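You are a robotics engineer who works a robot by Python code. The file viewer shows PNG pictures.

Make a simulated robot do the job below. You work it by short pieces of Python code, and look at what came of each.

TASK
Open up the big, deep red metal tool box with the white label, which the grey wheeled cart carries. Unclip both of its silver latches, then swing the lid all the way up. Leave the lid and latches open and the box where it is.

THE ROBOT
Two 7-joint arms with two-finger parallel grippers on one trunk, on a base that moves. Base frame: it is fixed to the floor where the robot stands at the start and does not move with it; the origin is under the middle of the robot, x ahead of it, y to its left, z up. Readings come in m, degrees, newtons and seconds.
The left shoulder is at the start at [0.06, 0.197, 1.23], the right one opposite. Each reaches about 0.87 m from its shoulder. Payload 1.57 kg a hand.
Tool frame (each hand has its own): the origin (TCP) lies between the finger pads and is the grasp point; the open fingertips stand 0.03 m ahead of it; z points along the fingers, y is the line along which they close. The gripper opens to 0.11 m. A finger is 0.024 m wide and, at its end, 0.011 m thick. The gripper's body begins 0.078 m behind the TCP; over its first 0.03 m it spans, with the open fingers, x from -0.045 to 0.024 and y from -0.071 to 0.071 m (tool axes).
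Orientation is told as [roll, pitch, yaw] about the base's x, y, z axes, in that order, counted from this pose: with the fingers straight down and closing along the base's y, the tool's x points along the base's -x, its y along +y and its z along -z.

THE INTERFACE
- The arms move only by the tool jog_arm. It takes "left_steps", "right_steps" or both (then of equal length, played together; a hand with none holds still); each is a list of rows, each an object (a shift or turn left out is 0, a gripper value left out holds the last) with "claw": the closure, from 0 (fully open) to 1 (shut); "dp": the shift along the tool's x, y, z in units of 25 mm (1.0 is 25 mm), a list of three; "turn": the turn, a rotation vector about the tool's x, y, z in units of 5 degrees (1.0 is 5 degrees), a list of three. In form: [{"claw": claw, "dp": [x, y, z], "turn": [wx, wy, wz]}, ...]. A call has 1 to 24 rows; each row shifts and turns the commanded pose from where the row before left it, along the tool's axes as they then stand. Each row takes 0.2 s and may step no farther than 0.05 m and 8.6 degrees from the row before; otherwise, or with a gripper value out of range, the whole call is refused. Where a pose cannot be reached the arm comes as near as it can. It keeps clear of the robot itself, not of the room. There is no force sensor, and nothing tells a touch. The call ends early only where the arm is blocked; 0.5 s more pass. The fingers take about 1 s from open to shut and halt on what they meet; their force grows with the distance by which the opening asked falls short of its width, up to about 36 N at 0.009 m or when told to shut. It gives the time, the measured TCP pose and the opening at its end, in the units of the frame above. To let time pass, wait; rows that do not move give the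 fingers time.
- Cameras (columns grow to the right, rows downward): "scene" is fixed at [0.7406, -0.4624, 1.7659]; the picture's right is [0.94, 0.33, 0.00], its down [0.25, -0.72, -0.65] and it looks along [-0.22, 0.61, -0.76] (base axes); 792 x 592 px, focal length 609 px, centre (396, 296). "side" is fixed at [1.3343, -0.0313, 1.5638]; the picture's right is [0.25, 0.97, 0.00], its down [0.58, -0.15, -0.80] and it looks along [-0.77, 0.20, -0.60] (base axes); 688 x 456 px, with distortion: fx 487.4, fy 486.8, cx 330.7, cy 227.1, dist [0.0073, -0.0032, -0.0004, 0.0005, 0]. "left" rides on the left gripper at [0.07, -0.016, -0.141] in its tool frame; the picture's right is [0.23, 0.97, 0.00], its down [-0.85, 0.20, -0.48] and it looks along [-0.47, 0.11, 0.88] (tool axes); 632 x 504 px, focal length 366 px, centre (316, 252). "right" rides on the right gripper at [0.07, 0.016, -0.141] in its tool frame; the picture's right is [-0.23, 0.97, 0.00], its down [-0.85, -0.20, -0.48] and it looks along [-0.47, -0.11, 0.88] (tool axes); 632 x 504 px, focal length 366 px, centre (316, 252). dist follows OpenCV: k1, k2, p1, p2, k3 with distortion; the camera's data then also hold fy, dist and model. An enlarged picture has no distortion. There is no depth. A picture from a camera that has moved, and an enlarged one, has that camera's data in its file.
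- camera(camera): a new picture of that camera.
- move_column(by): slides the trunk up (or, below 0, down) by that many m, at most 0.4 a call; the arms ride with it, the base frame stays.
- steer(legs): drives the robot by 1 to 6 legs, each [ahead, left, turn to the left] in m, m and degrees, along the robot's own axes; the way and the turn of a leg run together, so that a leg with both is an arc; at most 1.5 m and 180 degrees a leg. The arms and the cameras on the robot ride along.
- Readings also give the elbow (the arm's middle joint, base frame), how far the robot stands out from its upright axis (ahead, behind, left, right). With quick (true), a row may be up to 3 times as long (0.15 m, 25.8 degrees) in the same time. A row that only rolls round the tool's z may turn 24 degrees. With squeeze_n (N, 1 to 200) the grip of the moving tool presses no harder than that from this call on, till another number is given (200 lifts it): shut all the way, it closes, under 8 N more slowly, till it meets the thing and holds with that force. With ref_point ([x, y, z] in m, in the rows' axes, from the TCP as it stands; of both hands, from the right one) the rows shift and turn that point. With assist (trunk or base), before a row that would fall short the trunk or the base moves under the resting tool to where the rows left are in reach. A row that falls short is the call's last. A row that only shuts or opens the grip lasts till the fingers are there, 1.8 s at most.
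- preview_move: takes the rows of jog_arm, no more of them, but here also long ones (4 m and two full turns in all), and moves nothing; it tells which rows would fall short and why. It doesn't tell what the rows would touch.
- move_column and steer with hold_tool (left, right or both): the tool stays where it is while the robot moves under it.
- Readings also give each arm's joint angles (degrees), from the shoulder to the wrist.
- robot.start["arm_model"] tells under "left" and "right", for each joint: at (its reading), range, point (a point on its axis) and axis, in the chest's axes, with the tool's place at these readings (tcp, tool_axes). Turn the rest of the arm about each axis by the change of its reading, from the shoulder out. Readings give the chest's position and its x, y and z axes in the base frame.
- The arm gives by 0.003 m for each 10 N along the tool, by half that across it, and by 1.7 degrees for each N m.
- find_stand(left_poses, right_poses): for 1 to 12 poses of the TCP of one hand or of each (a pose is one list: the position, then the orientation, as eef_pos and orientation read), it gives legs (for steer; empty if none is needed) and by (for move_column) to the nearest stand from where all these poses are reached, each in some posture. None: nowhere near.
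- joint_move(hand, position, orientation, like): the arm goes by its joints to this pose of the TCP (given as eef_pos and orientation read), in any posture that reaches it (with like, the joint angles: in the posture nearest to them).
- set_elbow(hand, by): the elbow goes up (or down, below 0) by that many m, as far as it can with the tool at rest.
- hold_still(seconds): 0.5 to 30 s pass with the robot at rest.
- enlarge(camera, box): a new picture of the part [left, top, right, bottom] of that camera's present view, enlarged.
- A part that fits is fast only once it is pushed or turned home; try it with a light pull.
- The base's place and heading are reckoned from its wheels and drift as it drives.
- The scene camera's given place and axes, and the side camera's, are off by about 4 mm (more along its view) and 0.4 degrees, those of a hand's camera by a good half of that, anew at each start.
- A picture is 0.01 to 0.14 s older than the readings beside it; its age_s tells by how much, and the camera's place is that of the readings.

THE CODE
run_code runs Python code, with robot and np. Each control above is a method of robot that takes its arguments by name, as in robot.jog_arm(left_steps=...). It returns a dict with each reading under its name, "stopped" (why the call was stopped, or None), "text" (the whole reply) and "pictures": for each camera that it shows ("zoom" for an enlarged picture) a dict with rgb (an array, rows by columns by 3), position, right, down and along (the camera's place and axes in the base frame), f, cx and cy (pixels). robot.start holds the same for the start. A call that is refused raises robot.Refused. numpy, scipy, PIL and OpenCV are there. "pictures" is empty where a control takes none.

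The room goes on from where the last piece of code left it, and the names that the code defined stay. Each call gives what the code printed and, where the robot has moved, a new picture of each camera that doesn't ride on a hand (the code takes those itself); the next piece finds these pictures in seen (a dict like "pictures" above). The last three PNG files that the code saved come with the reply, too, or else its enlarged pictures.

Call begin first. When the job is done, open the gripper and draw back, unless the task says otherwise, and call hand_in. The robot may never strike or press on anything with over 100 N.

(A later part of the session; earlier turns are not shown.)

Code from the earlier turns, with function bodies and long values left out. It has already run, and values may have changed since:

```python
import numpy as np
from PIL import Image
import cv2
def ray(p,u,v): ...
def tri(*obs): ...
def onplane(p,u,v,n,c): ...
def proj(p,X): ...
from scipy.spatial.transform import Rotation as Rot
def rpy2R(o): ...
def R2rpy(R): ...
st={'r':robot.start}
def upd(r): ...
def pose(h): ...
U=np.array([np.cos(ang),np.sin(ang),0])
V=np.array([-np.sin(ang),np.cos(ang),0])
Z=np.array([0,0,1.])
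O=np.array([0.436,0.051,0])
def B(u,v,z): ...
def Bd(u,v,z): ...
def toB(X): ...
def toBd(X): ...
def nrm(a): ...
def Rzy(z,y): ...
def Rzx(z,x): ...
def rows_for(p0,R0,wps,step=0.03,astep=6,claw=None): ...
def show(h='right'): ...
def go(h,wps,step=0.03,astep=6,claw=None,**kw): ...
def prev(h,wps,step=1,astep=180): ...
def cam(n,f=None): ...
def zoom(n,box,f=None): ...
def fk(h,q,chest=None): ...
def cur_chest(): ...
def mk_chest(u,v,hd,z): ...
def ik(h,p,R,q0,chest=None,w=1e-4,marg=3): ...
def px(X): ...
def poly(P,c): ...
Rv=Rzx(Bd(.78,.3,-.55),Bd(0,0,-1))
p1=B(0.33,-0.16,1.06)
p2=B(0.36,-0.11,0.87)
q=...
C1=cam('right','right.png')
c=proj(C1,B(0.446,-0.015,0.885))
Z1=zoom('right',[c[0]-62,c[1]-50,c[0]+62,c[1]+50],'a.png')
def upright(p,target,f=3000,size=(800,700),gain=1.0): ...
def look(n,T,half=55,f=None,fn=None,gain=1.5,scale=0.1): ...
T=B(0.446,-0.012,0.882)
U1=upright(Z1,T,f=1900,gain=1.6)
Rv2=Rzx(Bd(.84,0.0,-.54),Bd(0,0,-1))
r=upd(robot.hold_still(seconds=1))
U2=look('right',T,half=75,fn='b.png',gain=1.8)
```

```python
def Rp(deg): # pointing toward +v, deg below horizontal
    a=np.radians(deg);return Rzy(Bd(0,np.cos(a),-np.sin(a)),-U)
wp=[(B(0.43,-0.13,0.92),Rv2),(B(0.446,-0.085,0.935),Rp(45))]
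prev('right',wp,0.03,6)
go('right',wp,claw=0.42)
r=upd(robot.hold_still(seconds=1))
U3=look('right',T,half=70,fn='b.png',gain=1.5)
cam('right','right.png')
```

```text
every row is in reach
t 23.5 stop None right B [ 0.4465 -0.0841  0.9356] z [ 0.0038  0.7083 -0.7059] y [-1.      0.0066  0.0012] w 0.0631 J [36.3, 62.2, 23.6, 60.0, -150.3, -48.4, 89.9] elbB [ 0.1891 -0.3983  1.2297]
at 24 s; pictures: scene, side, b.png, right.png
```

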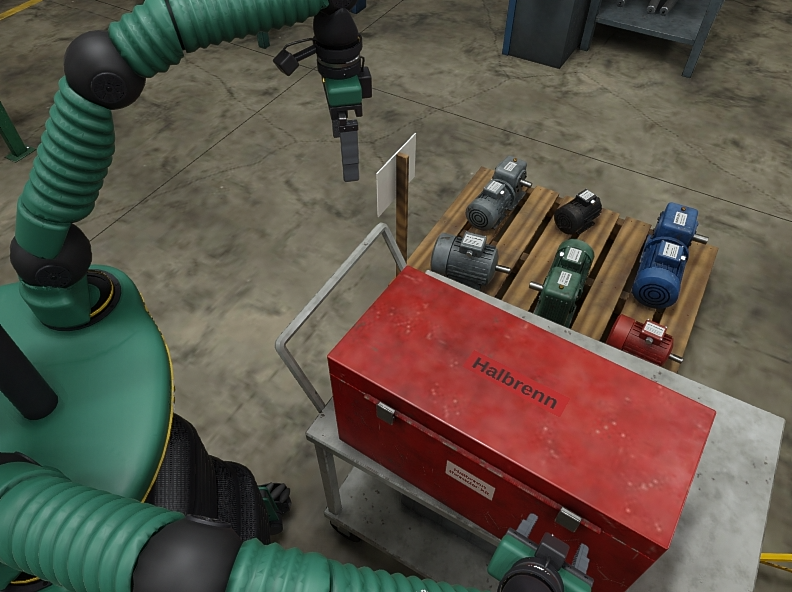

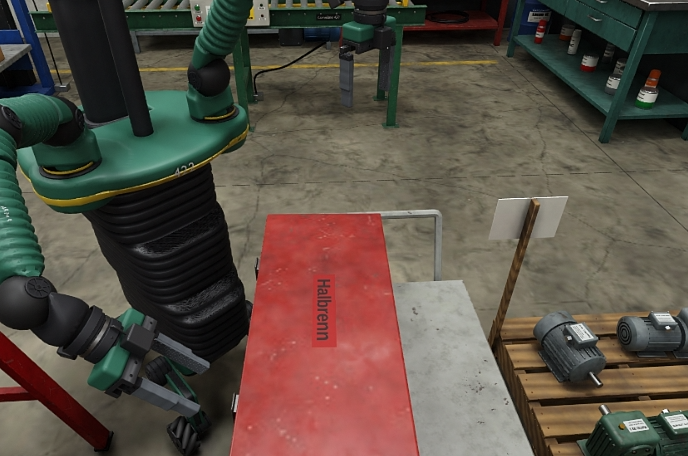

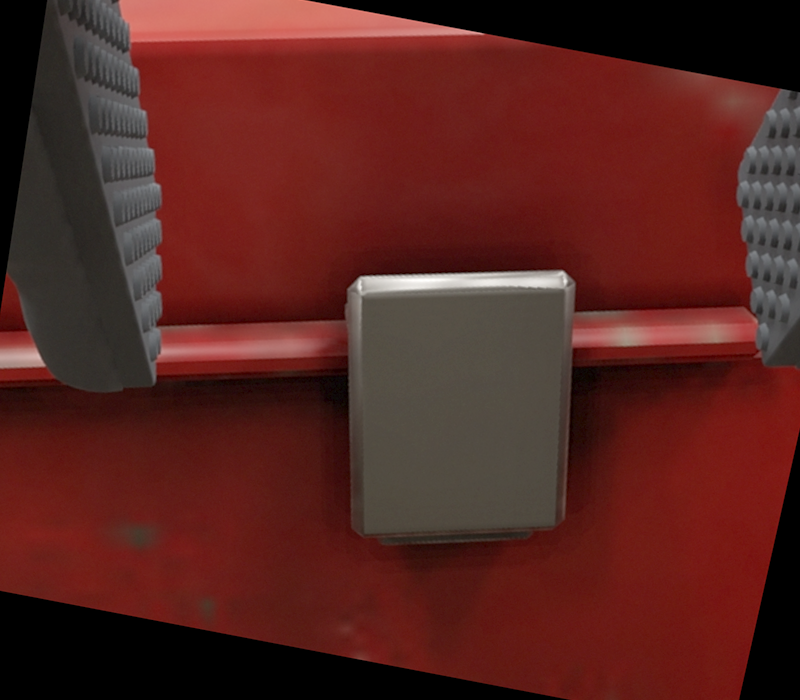

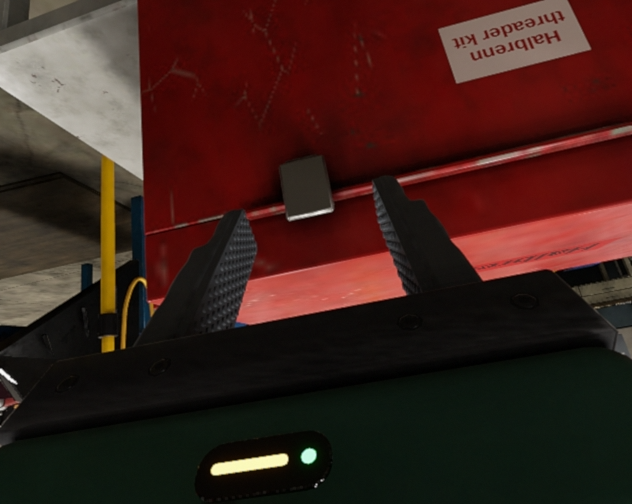

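```python
def tB(*o):
    X,e=tri(*o);return toB(X),e
print('front top-left',tB((U1,398,285),(U2,411,287),(U3,363,293)))
print('front top-right',tB((U1,493,287),(U2,482,293),(U3,565,290)))
print('front bot-left',tB((U1,398,559),(U2,411,571),(U3,365,533)))
print('front bot-right',tB((U1,493,541),(U2,482,543),(U3,557,524)))
print('lip end',tB((U1,541,366),(U2,502,368),(U3,757,322)))
C3=cam('right')
print('box corner seam',tB((U1,671,380),(U2,574,390),(C3,146,234)))
for nm,uv in [('hook tip',(331,332)),('plate inner',(387,332)),('plate top',(398,270)),('plate bot',(398,578))]:
    print(nm,toB(onplane(U2,*uv,U,U@O+0.437)))
for nm,uv in [('block in',(319,517)),('block out',(380,519)),('block bot',(380,600))]:
    print(nm,toB(onplane(U2,*uv,U,U@O+0.441)))
```

```text
front top-left (array([ 0.4408, -0.0151,  0.8914]), [0.0003, 0.001, 0.0009])
front top-right (array([ 0.4689, -0.0157,  0.8914]), [0.0004, 0.0008, 0.0006])
front bot-left (array([ 0.4406, -0.0151,  0.8525]), [0.0003, 0.0013, 0.0011])
front bot-right (array([ 0.4694, -0.0152,  0.8525]), [0.0004, 0.0012, 0.0013])
lip end (array([ 0.4997, -0.0082,  0.8798]), [0.0014, 0.0016, 0.0028])
box corner seam (array([0.579 , 0.0001, 0.8735]), [0.0004, 0.0011, 0.0007])
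hook tip [ 0.437  -0.0054  0.8845]
plate inner [ 0.437  -0.0138  0.8845]
plate top [ 0.437  -0.0155  0.8929]
plate bot [ 0.437  -0.0155  0.851 ]
block in [ 0.441  -0.0016  0.8582]
block out [ 0.441  -0.0111  0.8584]
block bot [ 0.441  -0.0111  0.847 ]
at 24 s; pictures: none, as the robot has not moved
```

```python
p,R=pose('right')
for uv,s in [((155,386),1),((765,365),-1),((160,190),1),((740,180),-1)]:
    X=onplane(U3,*uv,R[:,1],R[:,1]@p+s*0.0316);print(R.T@(X-p))
def tip2tcp(tip,R): return tip-0.03*R[:,2]
uF=0.455
R45=Rp(45)
g=tip2tcp(B(uF,-0.013,0.881),R45)
go('right',[(g-0.03*R45[:,2],R45)],claw=0.5)
go('right',[(g-0.006*R45[:,2],R45)],step=0.008)
r=upd(robot.hold_still(seconds=0.8));show()
U4=look('right',B(uF,-0.013,0.878),half=90,fn='b.png',gain=1.5)
zoom('scene',[520,470,620,550],'a.png')
zoom('side',[195,370,275,430],'c.png')
```

```text
[0.0082 0.0316 0.0389]
[ 0.0137 -0.0316  0.022 ]
[-0.019   0.0316  0.0463]
[-0.0074 -0.0316  0.0224]
t 25.9 stop None right B [ 0.4542 -0.0547  0.9239] z [-0.0046  0.7083 -0.7059] y [-1.     -0.0028  0.0037] w 0.0543 J [29.0, 67.0, 15.4, 49.8, -144.1, -52.5, 90.4] elbB [ 0.1879 -0.3622  1.1989]
t 27.4 stop None right B [ 0.4557 -0.0393  0.9065] z [-0.0018  0.7022 -0.712 ] y [-1.     -0.0026  0.    ] w 0.0543 J [25.4, 70.6, 11.4, 45.0, -141.1, -52.9, 90.6] elbB [ 0.19   -0.3451  1.1822]
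t 28.2 stop None right B [ 0.4557 -0.0394  0.9066] z [-0.0018  0.7022 -0.712 ] y [-1.     -0.0026  0.    ] w 0.0543 J [25.4, 70.6, 11.4, 45.0, -141.1, -53.0, 90.6] elbB [ 0.19   -0.3451  1.1822]
at 28 s; pictures: scene, side, b.png, a.png, c.png
```

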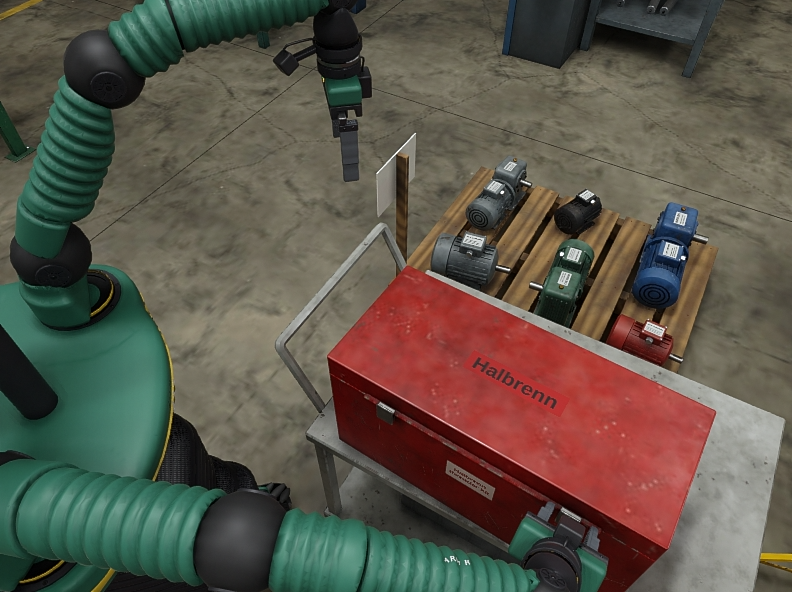

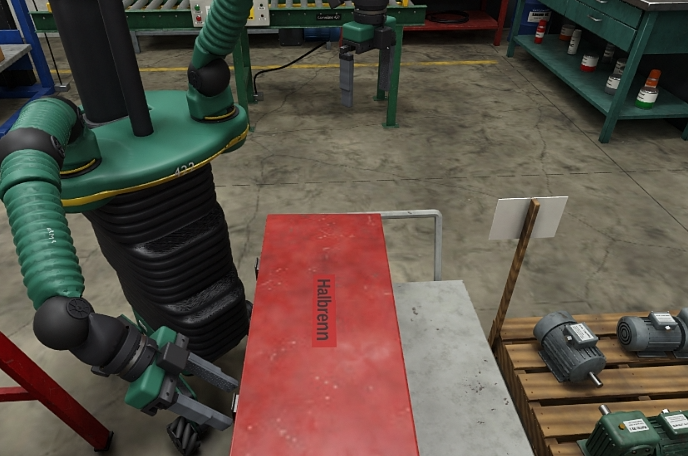

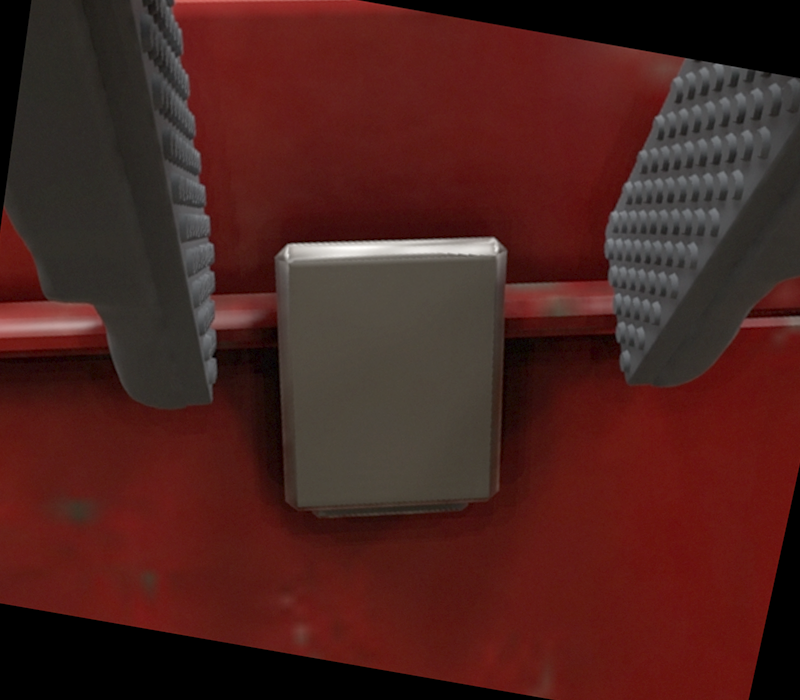

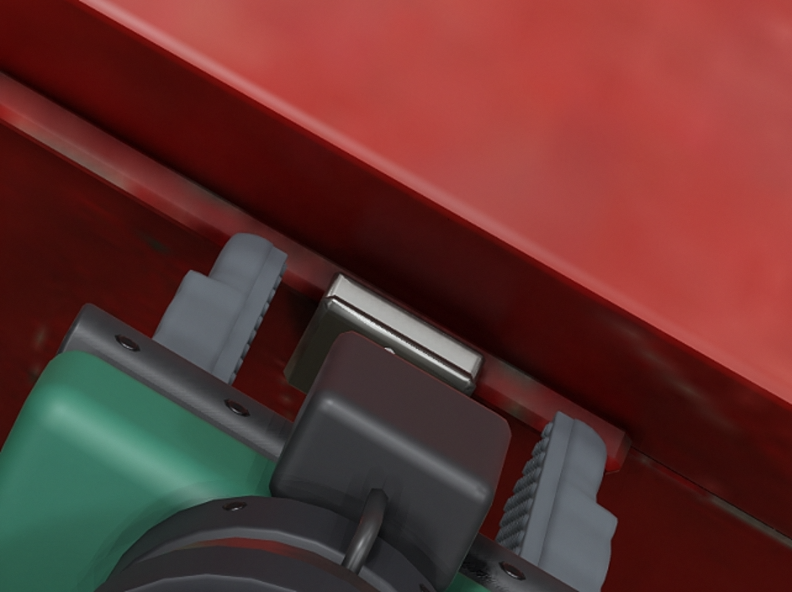

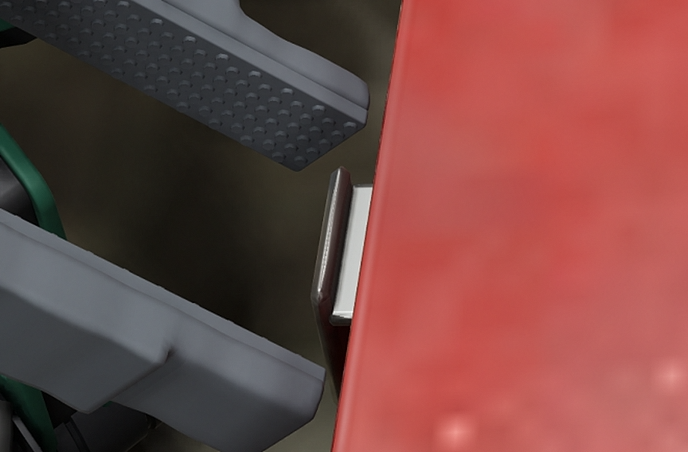

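```python
uF=0.4535
g=tip2tcp(B(uF,-0.0125,0.881),R45)
go('right',[(g,R45)],step=0.004)
r=upd(robot.jog_arm(right_steps=[{'claw':1.0}],squeeze_n=30));show()
r=upd(robot.hold_still(seconds=0.6));show()
U5=look('right',B(uF,-0.013,0.878),half=90,fn='b.png',gain=1.5)
zoom('side',[195,370,275,430],'c.png')
```

```text
t 29.0 stop None right B [ 0.4519 -0.0337  0.9012] z [ 0.0055  0.7047 -0.7095] y [-1.     -0.001  -0.0087] w 0.0543 J [25.0, 70.9, 11.6, 45.6, -140.6, -51.7, 89.9] elbB [ 0.1899 -0.3432  1.1812]
t 30.2 stop None right B [ 0.4526 -0.0343  0.9021] z [ 0.0029  0.7096 -0.7046] y [-1.      0.0016 -0.0025] w 0.0319 J [25.3, 70.8, 11.9, 46.2, -140.1, -51.3, 89.5] elbB [ 0.1878 -0.3419  1.1787]
t 30.8 stop None right B [ 0.4526 -0.0343  0.9021] z [ 0.0059  0.7096 -0.7046] y [-1.      0.0046 -0.0037] w 0.0319 J [25.3, 70.9, 11.9, 46.1, -140.1, -51.4, 89.6] elbB [ 0.1878 -0.3419  1.1787]
at 31 s; pictures: scene, side, b.png, c.png
```

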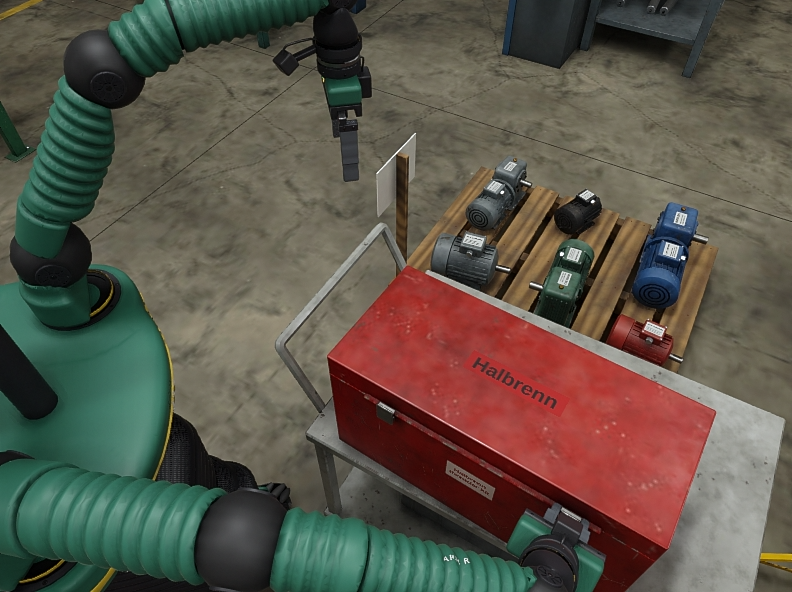

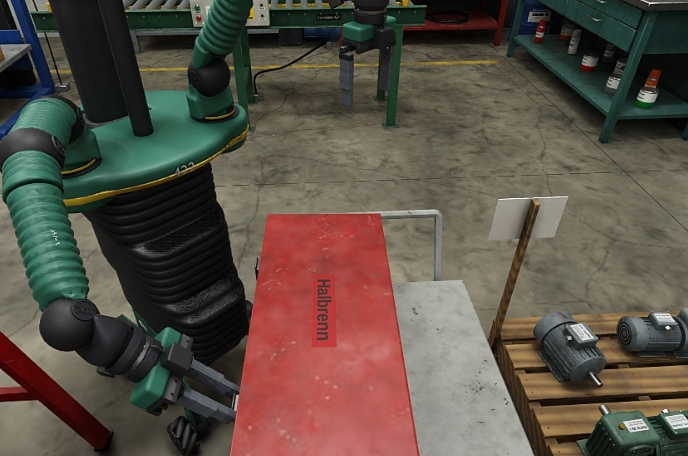

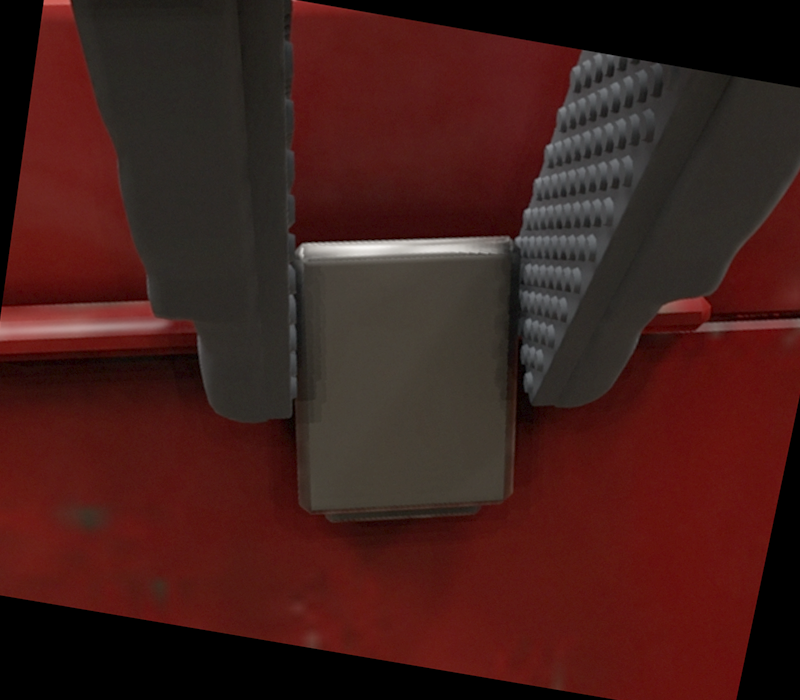

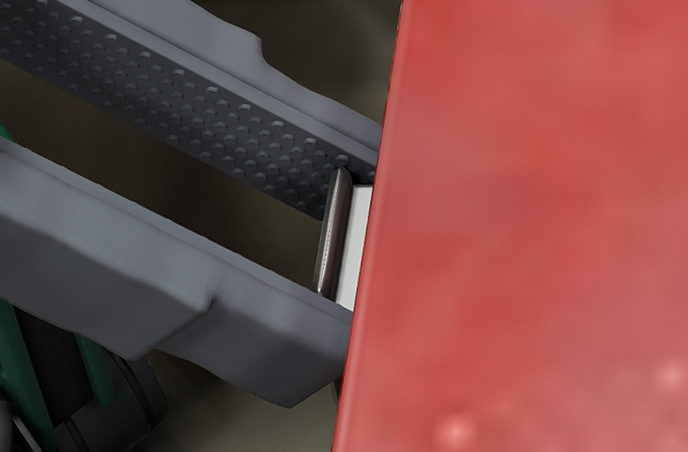

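```python
HG=np.array([-0.0125,0.853]);G0=np.array([-0.0135,0.887])
def arcoff(deg):
    a=np.radians(deg);r=G0-HG
    n=np.array([r[0]*np.cos(a)-r[1]*np.sin(a),r[0]*np.sin(a)+r[1]*np.cos(a)])-r
    return Bd(0,n[0],n[1])
pg,Rg=pose('right')
go('right',[(pg+arcoff(a),Rg) for a in np.arange(3,31,3)])
r=upd(robot.hold_still(seconds=0.6));show();print(toB(pg+arcoff(30)))
U5=look('right',B(uF,-0.02,0.875),half=90,fn='b.png',gain=1.5)
zoom('side',[195,370,275,430],'c.png')
```

```text
t 33.1 stop None right B [ 0.4519 -0.0472  0.8965] z [ 0.0006  0.7169 -0.6972] y [-1.      0.0009  0.    ] w 0.0319 J [27.2, 69.7, 12.6, 49.6, -138.9, -50.7, 86.4] elbB [ 0.1949 -0.3559  1.1865]
t 33.8 stop None right B [ 0.4518 -0.0473  0.8965] z [ 0.0006  0.7157 -0.6984] y [-1.      0.0009  0.    ] w 0.0319 J [27.2, 69.8, 12.5, 49.5, -138.9, -50.8, 86.5] elbB [ 0.1938 -0.3535  1.1878]
[ 0.4526 -0.0511  0.897 ]
at 34 s; pictures: scene, side, b.png, c.png
```

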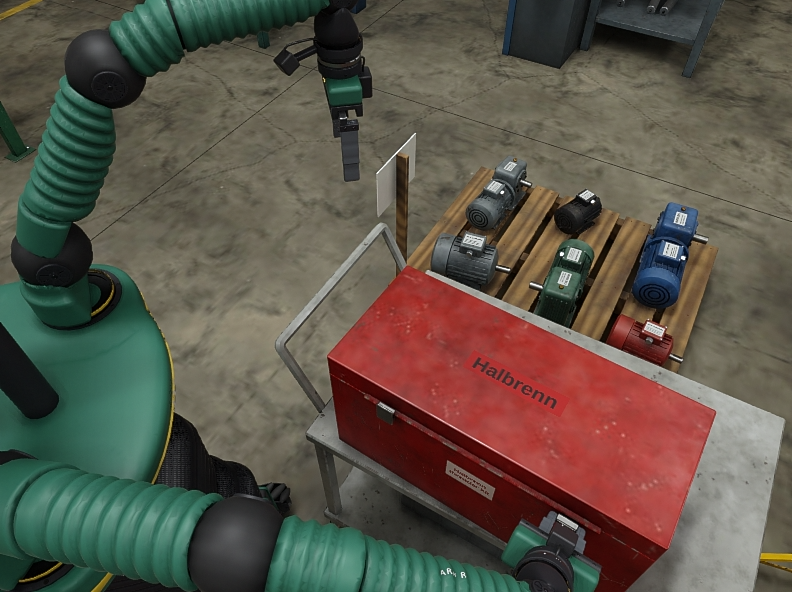

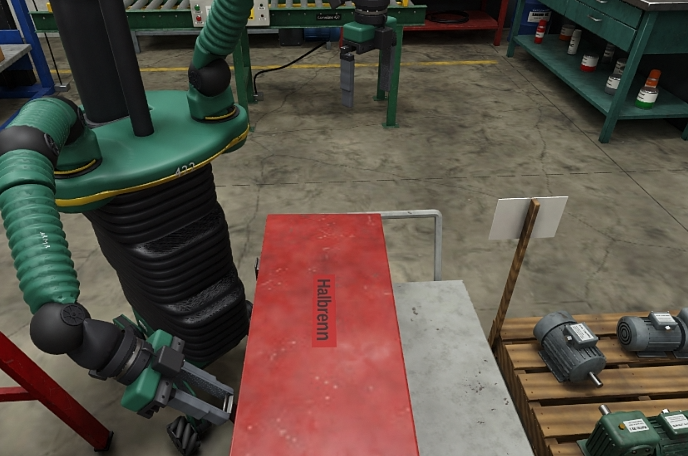

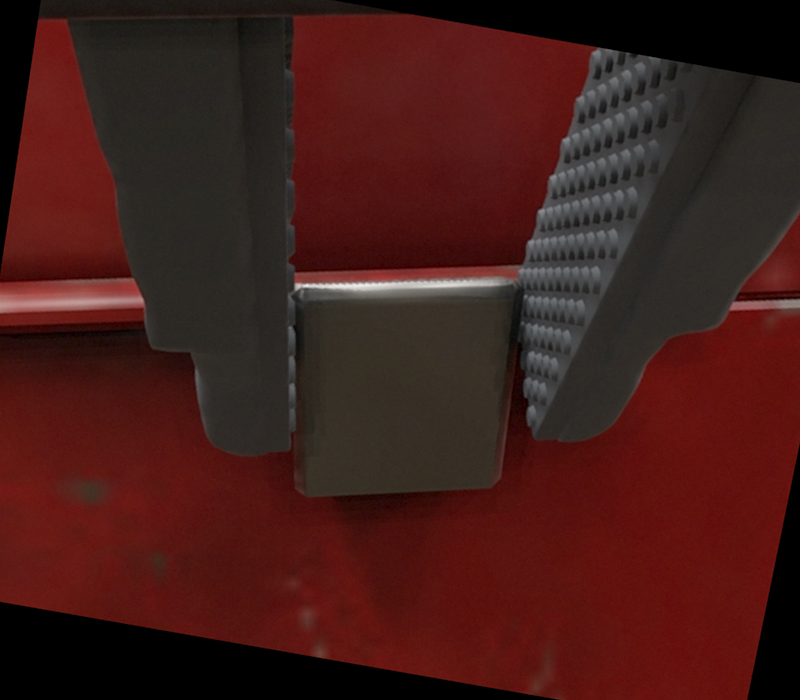

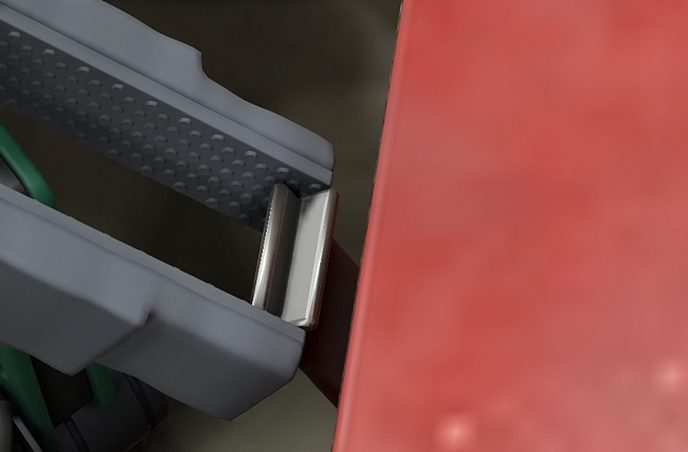

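```python
def latch_arc(a0,a1,toolrot,da=4,**kw):
    p,R=pose('right')
    gp=p+0.0215*R[:,2]
    n=int(np.ceil(abs(a1-a0)/da));w=[]
    for k in range(1,n+1):
        a=a0+(a1-a0)*k/n
        Q=Rot.from_rotvec(U*np.radians(toolrot*k/n)).as_matrix()
        w.append((gp+arcoff(a)-arcoff(a0)+Q@(p-gp),Q@R))
    go('right',w,**kw);print('aim',toB(w[-1][0]))
latch_arc(27,63,12,squeeze_n=15)
r=upd(robot.hold_still(seconds=0.6));show()
U5=look('right',B(uF,-0.03,0.865),half=90,fn='b.png',gain=1.5)
zoom('side',[185,375,265,435],'c.png')
```

```text
t 36.0 stop None right B [ 0.4519 -0.0627  0.8785] z [ 0.0001  0.8415 -0.5402] y [-1.     -0.0017 -0.0028] w 0.032 J [36.3, 74.1, 21.7, 54.9, -130.8, -48.8, 69.4] elbB [ 0.2078 -0.394   1.163 ]
aim [ 0.4518 -0.0645  0.8777]
t 36.6 stop None right B [ 0.4519 -0.0628  0.8783] z [ 0.0001  0.8415 -0.5402] y [-1.     -0.0017 -0.0028] w 0.0321 J [36.3, 74.1, 21.7, 54.9, -130.7, -48.8, 69.3] elbB [ 0.2087 -0.3931  1.166 ]
at 37 s; pictures: scene, side, b.png, c.png
```

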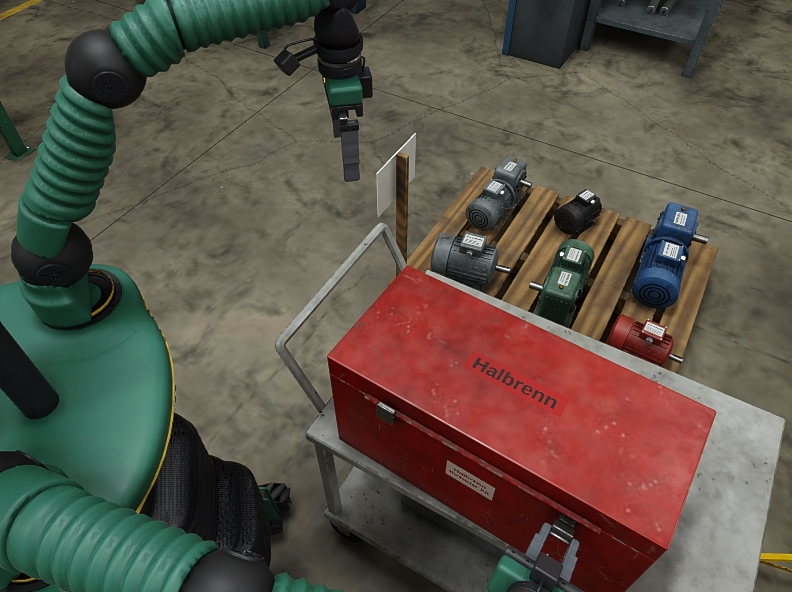

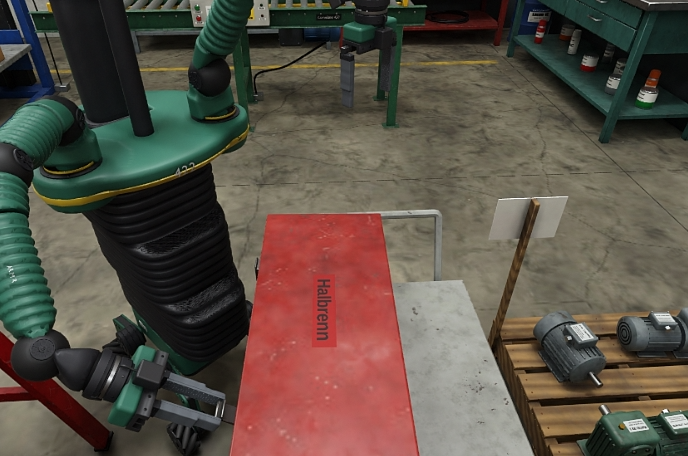

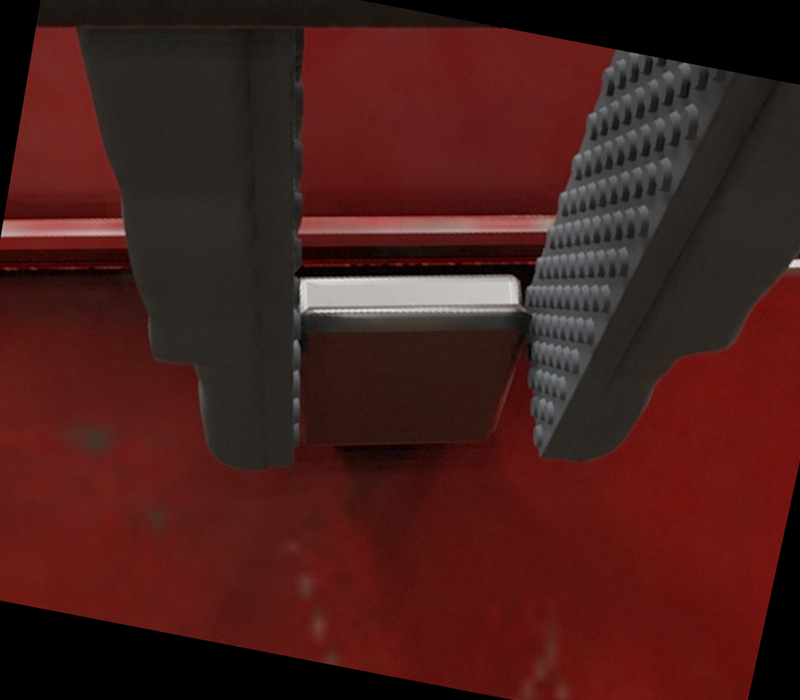

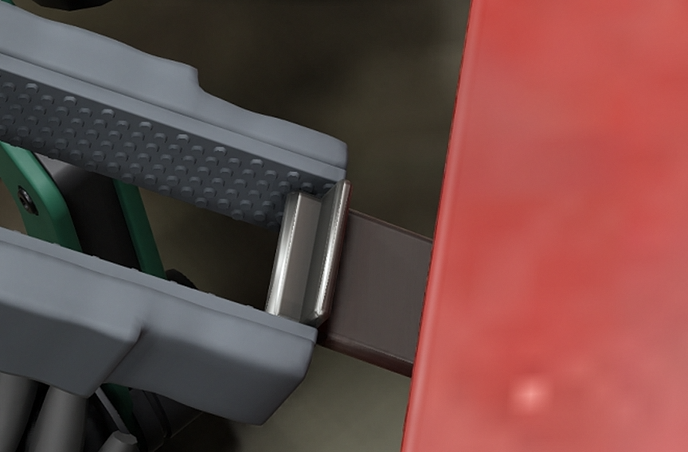

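```python
latch_arc(61,89,5,squeeze_n=10)
r=upd(robot.hold_still(seconds=0.6));show()
U5=look('right',B(uF,-0.03,0.86),half=90,fn='b.png',gain=1.5)
zoom('side',[185,380,265,440],'c.png')
```

```text
t 39.7 stop None right B [ 0.4535 -0.0725  0.8621] z [ 0.0039  0.883  -0.4694] y [-1.      0.001  -0.0066] w 0.0 J [39.1, 78.8, 24.3, 53.5, -128.0, -50.1, 62.8] elbB [ 0.2125 -0.4068  1.1415]
aim [ 0.4519 -0.0676  0.8607]
t 40.3 stop None right B [ 0.4535 -0.0724  0.862 ] z [ 0.0022  0.883  -0.4694] y [-1.     -0.0006 -0.0057] w 0.0 J [39.1, 78.8, 24.3, 53.5, -128.0, -50.1, 62.9] elbB [ 0.2125 -0.4068  1.1415]
at 40 s; pictures: scene, side, b.png, c.png
```

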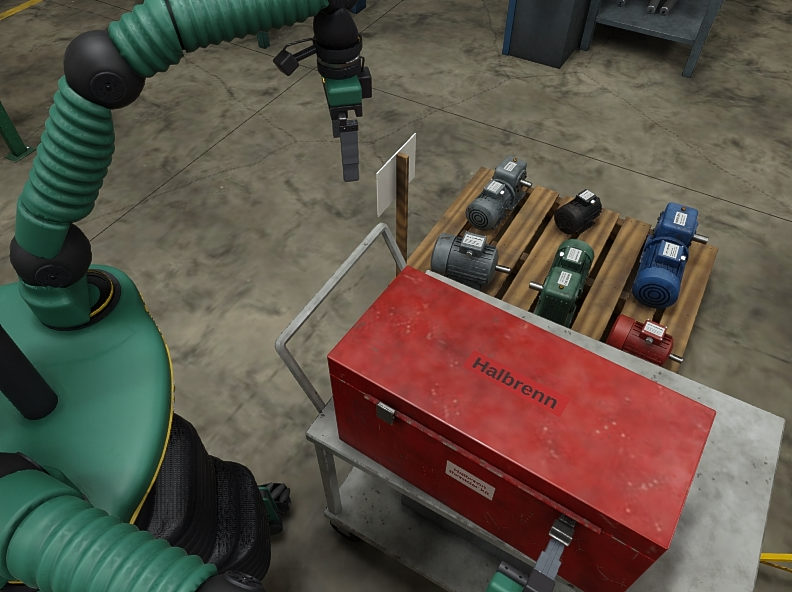

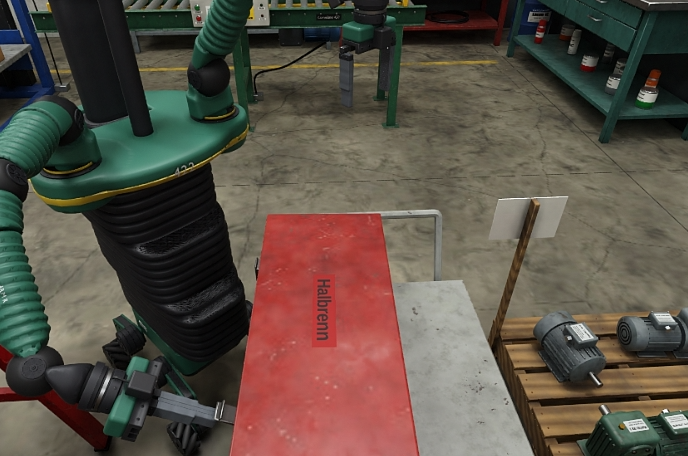

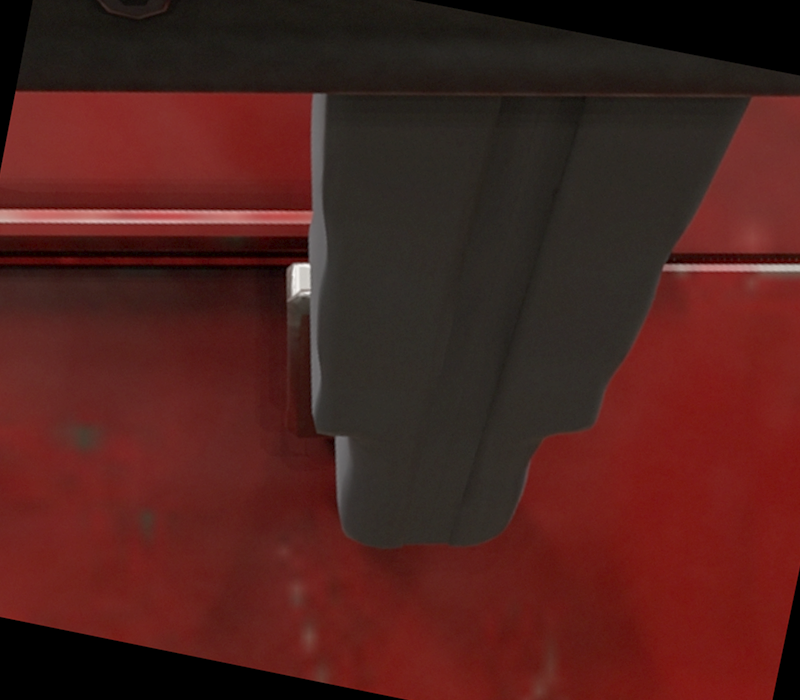

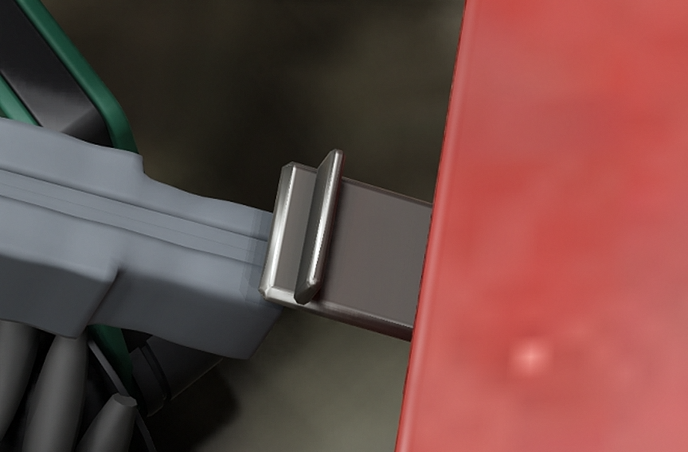

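```python
p,R=pose('right')
go('right',[(p+Bd(0,-0.04,-0.005),R)],step=0.01)
wp=[(B(0.39,-0.14,0.865),Rzx(Bd(.78,0.25,-.56),Bd(0,0,-1)))]
go('right',wp)
r=upd(robot.hold_still(seconds=0.8))
U6=look('right',B(0.44,-0.025,0.865),half=70,fn='b.png',gain=1.8)
zoom('scene',[520,490,610,560],'a.png')
```

```text
t 41.7 stop None right B [ 0.4521 -0.1124  0.8569] z [ 0.0037  0.883  -0.4694] y [-1.      0.0012 -0.0057] w 0.0 J [44.5, 77.3, 25.4, 58.6, -129.2, -51.0, 59.4] elbB [ 0.2141 -0.4363  1.1489]
t 45.5 stop None right B [ 0.3916 -0.1401  0.8631] z [ 0.787   0.2574 -0.5606] y [-0.309   0.9511  0.0029] w 0.0 J [63.6, 106.8, 82.2, 113.4, -163.9, 79.7, 83.6] elbB [ 0.1973 -0.5162  1.0151]
at 46 s; pictures: scene, side, b.png, a.png
```

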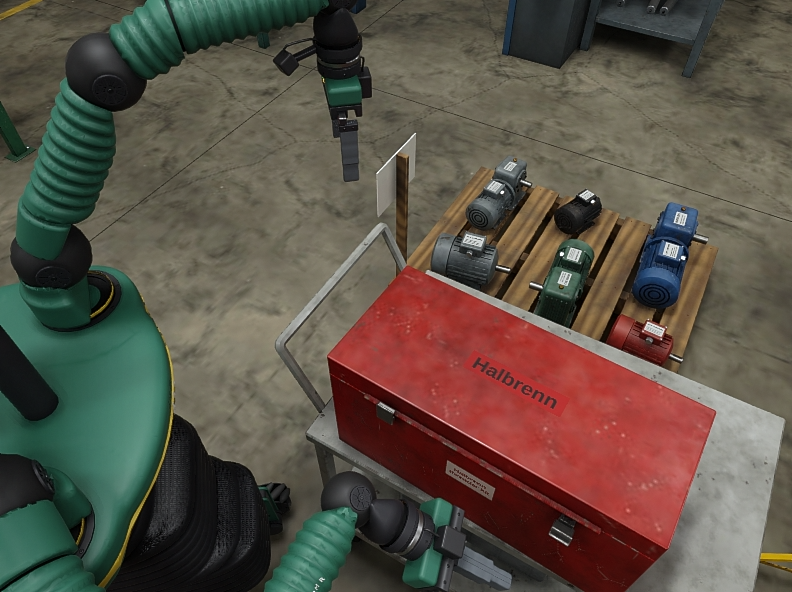

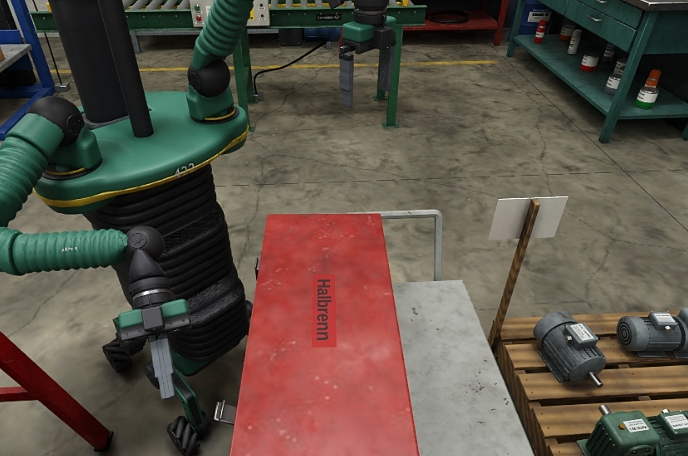

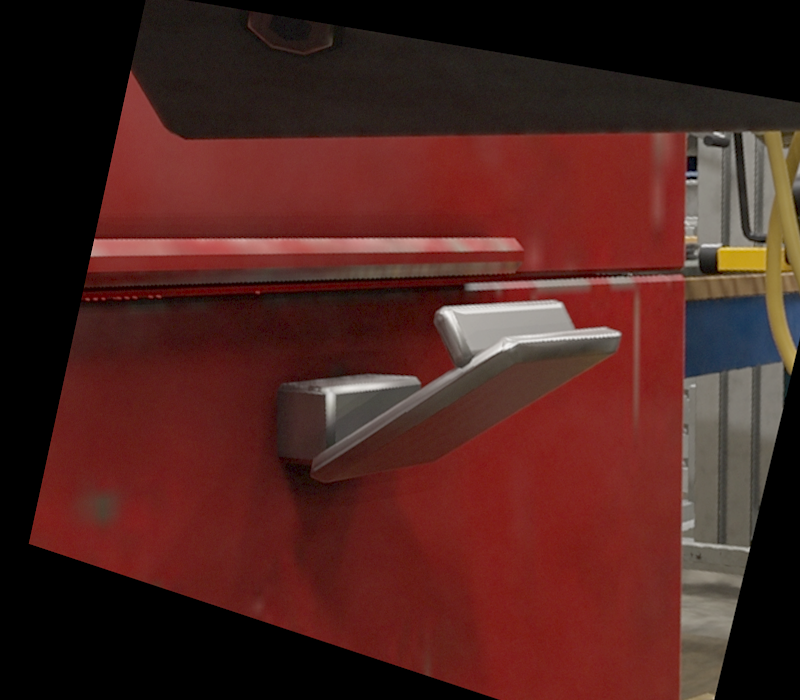

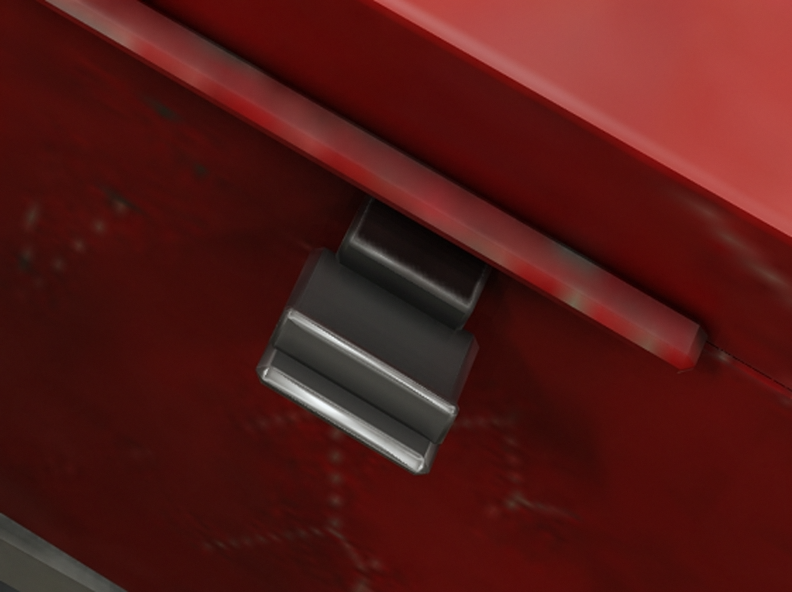

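```python
for nm,uv in [('foot',(316,470)),('end',(508,343)),('hook',(440,315))]:
    print(nm,toB(onplane(U6,*uv,U,U@O+0.4385)))
for nm,uv in [('blk',(280,388)),('blk',(328,392)),('blk',(280,458))]:
    print(nm,toB(onplane(U6,*uv,U,U@O+0.4415)))
uN=0.137
gN=tip2tcp(B(uN,-0.0125,0.881),R45)
pre=gN-0.07*R45[:,2]
r=upd(robot.set_elbow(hand='right',by=0.2));show()
prev('right',[(B(0.33,-0.14,0.93),Rp(45)),(pre,R45),(gN,R45)],0.04,8)
```

```text
foot [ 0.4385 -0.0108  0.8467]
end [ 0.4385 -0.0442  0.8668]
hook [ 0.4385 -0.033   0.8703]
blk [ 0.4415 -0.0015  0.8581]
blk [ 0.4415 -0.0107  0.8581]
blk [ 0.4415 -0.0014  0.8474]
t 47.8 stop None right B [ 0.3909 -0.1392  0.863 ] z [ 0.7868  0.2549 -0.5621] y [-0.3082  0.9513  0.    ] w 0.0 J [45.1, 65.9, 48.9, 113.1, -148.3, 60.5, 127.3] elbB [ 0.1977 -0.4293  1.2163]
every row is in reach
at 48 s; pictures: scene, side
```

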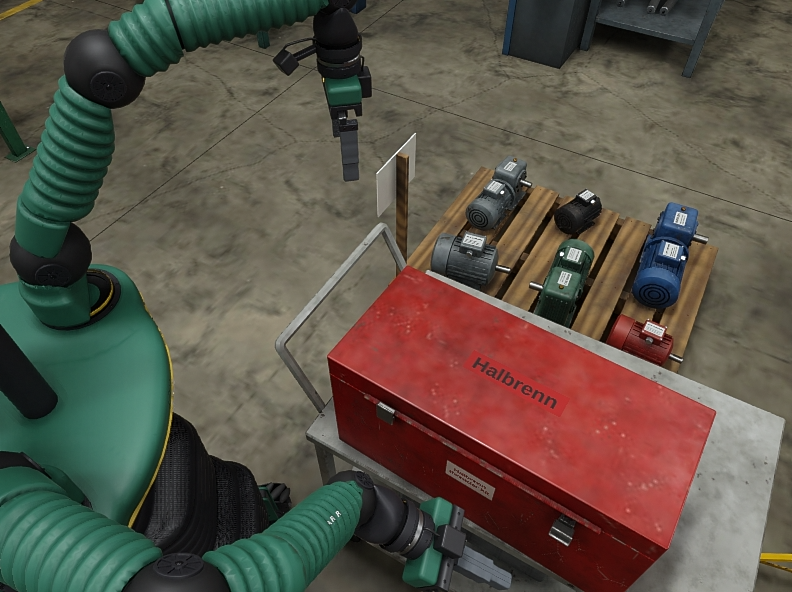

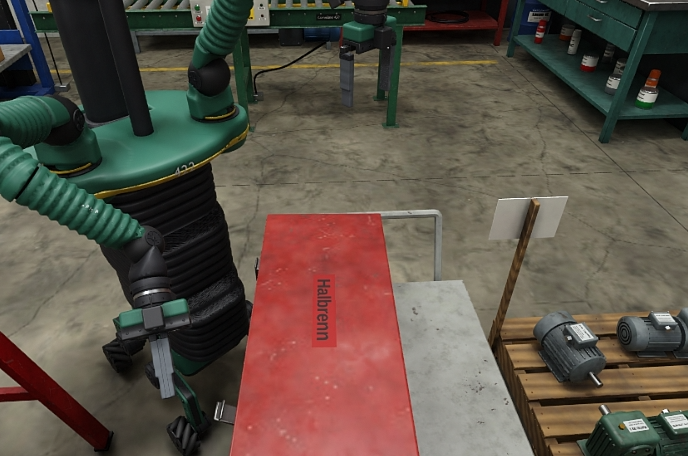

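```python
HG=np.array([-0.007,0.8525])
go('right',[(B(0.33,-0.14,0.93),Rp(45)),(pre,R45)],claw=0.5)
r=upd(robot.hold_still(seconds=0.8))
N1=look('right',B(uN,-0.013,0.878),half=70,fn='a.png',gain=1.5)
go('right',[(gN-0.02*R45[:,2],R45)],step=0.015)
r=upd(robot.hold_still(seconds=0.8));show()
N2=look('right',B(uN,-0.013,0.878),half=85,fn='b.png',gain=1.5)
zoom('scene',[340,370,440,450],'c.png')
```

```text
t 52.2 stop None right B [ 0.1381 -0.0846  0.953 ] z [ 0.005   0.7046 -0.7096] y [-1.      0.0084  0.0012] w 0.0549 J [64.9, 44.8, 70.6, 135.1, -119.9, 6.0, 61.4] elbB [ 0.13   -0.5001  1.3219]
t 54.4 stop None right B [ 0.134  -0.0468  0.9173] z [-0.0034  0.7083 -0.7059] y [-1.     -0.0011  0.0037] w 0.0549 J [55.4, 55.9, 66.4, 129.8, -129.1, 14.3, 66.3] elbB [ 0.1725 -0.4715  1.274 ]
t 55.2 stop None right B [ 0.1361 -0.0453  0.9167] z [-0.0034  0.7071 -0.7071] y [-1.     -0.0011  0.0037] w 0.0549 J [55.3, 56.0, 66.4, 129.7, -129.1, 14.3, 66.2] elbB [ 0.1718 -0.4705  1.2718]
at 55 s; pictures: scene, side, a.png, b.png, c.png
```

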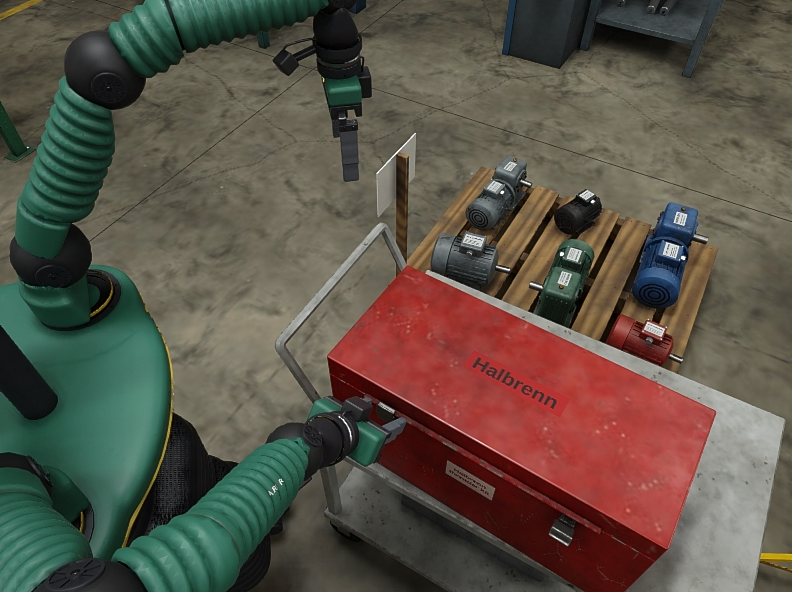

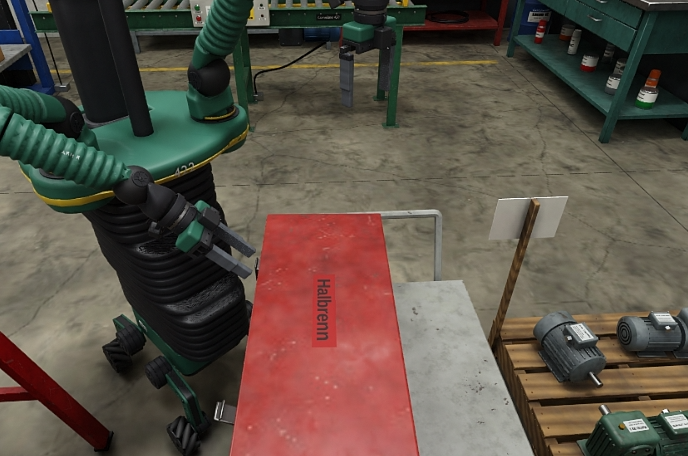

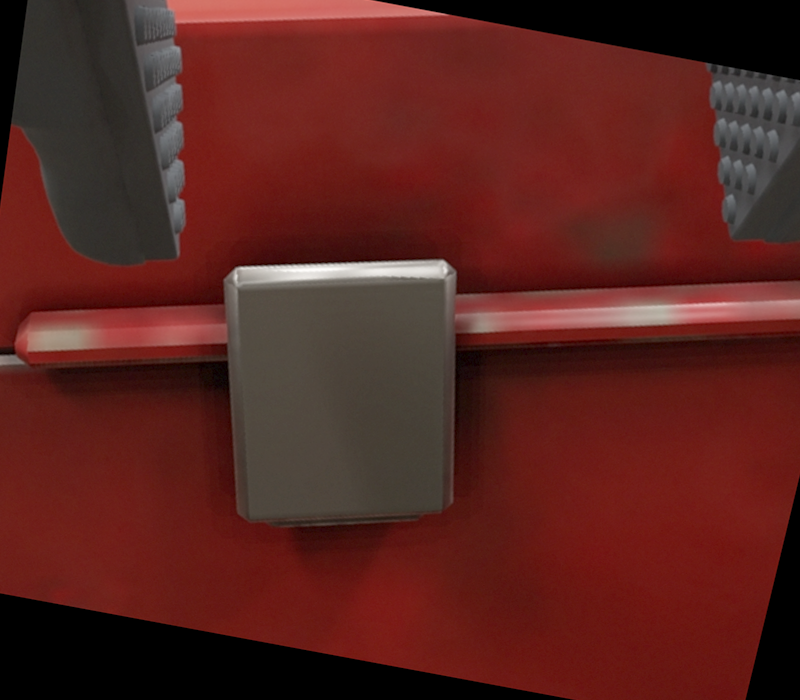

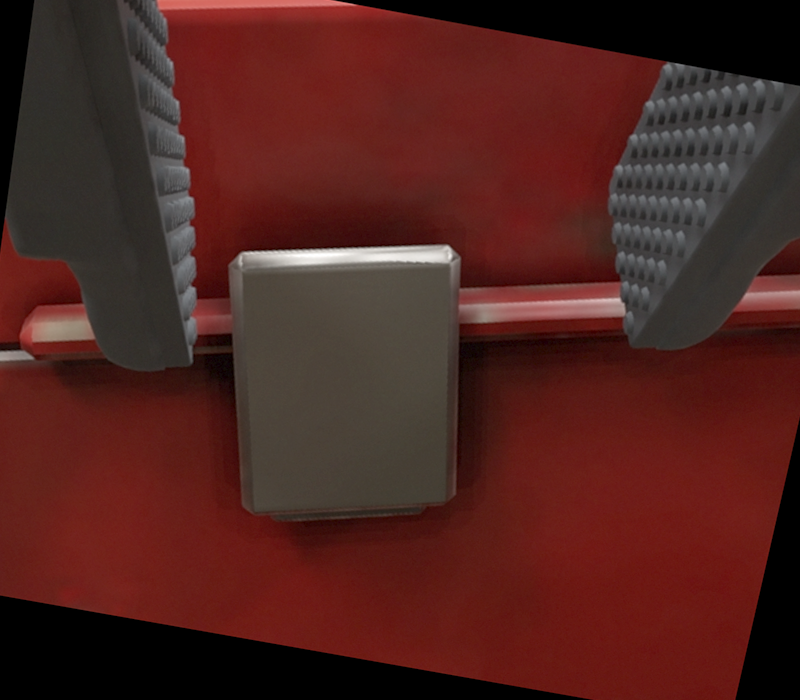

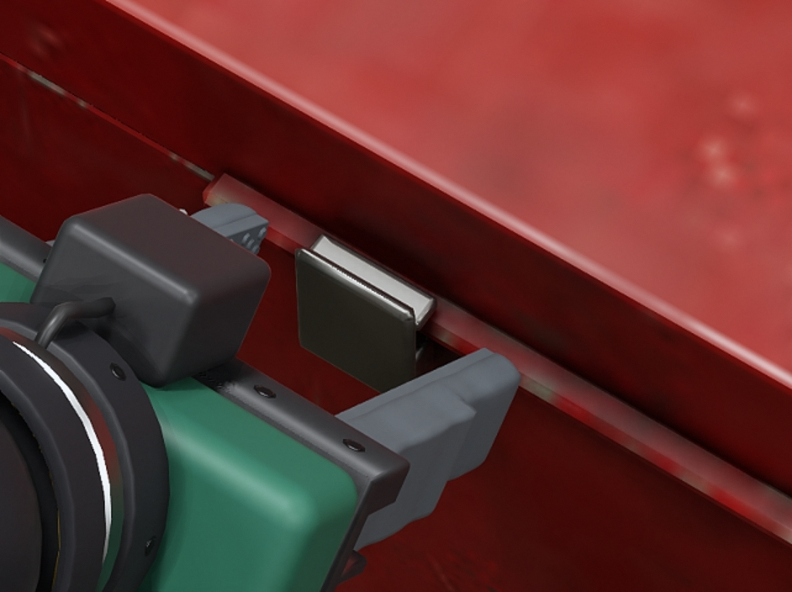

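```python
for P,uvs in [(N1,[(238,287),(444,279),(249,516),(443,511)]),(N2,[(243,270),(450,264),(254,511),(445,501)]),(U4,[(289,264),(496,261),(298,506),(490,497)])]:
    X=np.array([toB(onplane(P,*uv,V,V@O-0.0153)) for uv in uvs]);print(X.mean(0),X[1,0]-X[0,0],X[0,2]-X[2,2])
X=np.array([toB(onplane(N2,*uv,V,V@O-0.0153)) for uv in [(243,270),(450,264),(254,511),(445,501)]]).mean(0)
uN=X[0]-0.001
gN=tip2tcp(B(uN,-0.013,0.881),R45)
go('right',[(gN-0.015*R45[:,2],R45)],step=0.004)
r=upd(robot.hold_still(seconds=0.6))
go('right',[(gN,R45)],step=0.004)
r=upd(robot.hold_still(seconds=0.6));show()
N3=look('right',B(uN,-0.013,0.878),half=90,fn='b.png',gain=1.5)
zoom('scene',[340,370,440,450],'c.png')
```

```text
[ 0.1288 -0.0153  0.871 ] 0.028457751664548017 0.038124280352813344
[ 0.1294 -0.0153  0.8729] 0.028321445660354744 0.03836902488722149
[ 0.4539 -0.0153  0.8733] 0.028432685709381844 0.0381775499442536
t 56.1 stop None right B [ 0.1269 -0.0467  0.9131] z [-0.0022  0.7071 -0.7071] y [-1.      0.0007  0.0037] w 0.0549 J [55.3, 57.9, 67.3, 130.7, -130.4, 16.9, 66.8] elbB [ 0.1757 -0.4699  1.2619]
t 58.1 stop None right B [ 0.1301 -0.0339  0.9022] z [-0.0016  0.7108 -0.7034] y [-1.     -0.0059 -0.0037] w 0.0549 J [52.9, 61.1, 66.0, 128.3, -131.9, 18.2, 66.0] elbB [ 0.1881 -0.4584  1.2477]
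t 58.7 stop None right B [ 0.13   -0.0339  0.9022] z [-0.0016  0.7108 -0.7034] y [-1.     -0.0059 -0.0037] w 0.0549 J [52.9, 61.1, 66.0, 128.4, -131.9, 18.2, 66.0] elbB [ 0.1881 -0.4584  1.2477]
at 59 s; pictures: scene, side, b.png, c.png
```

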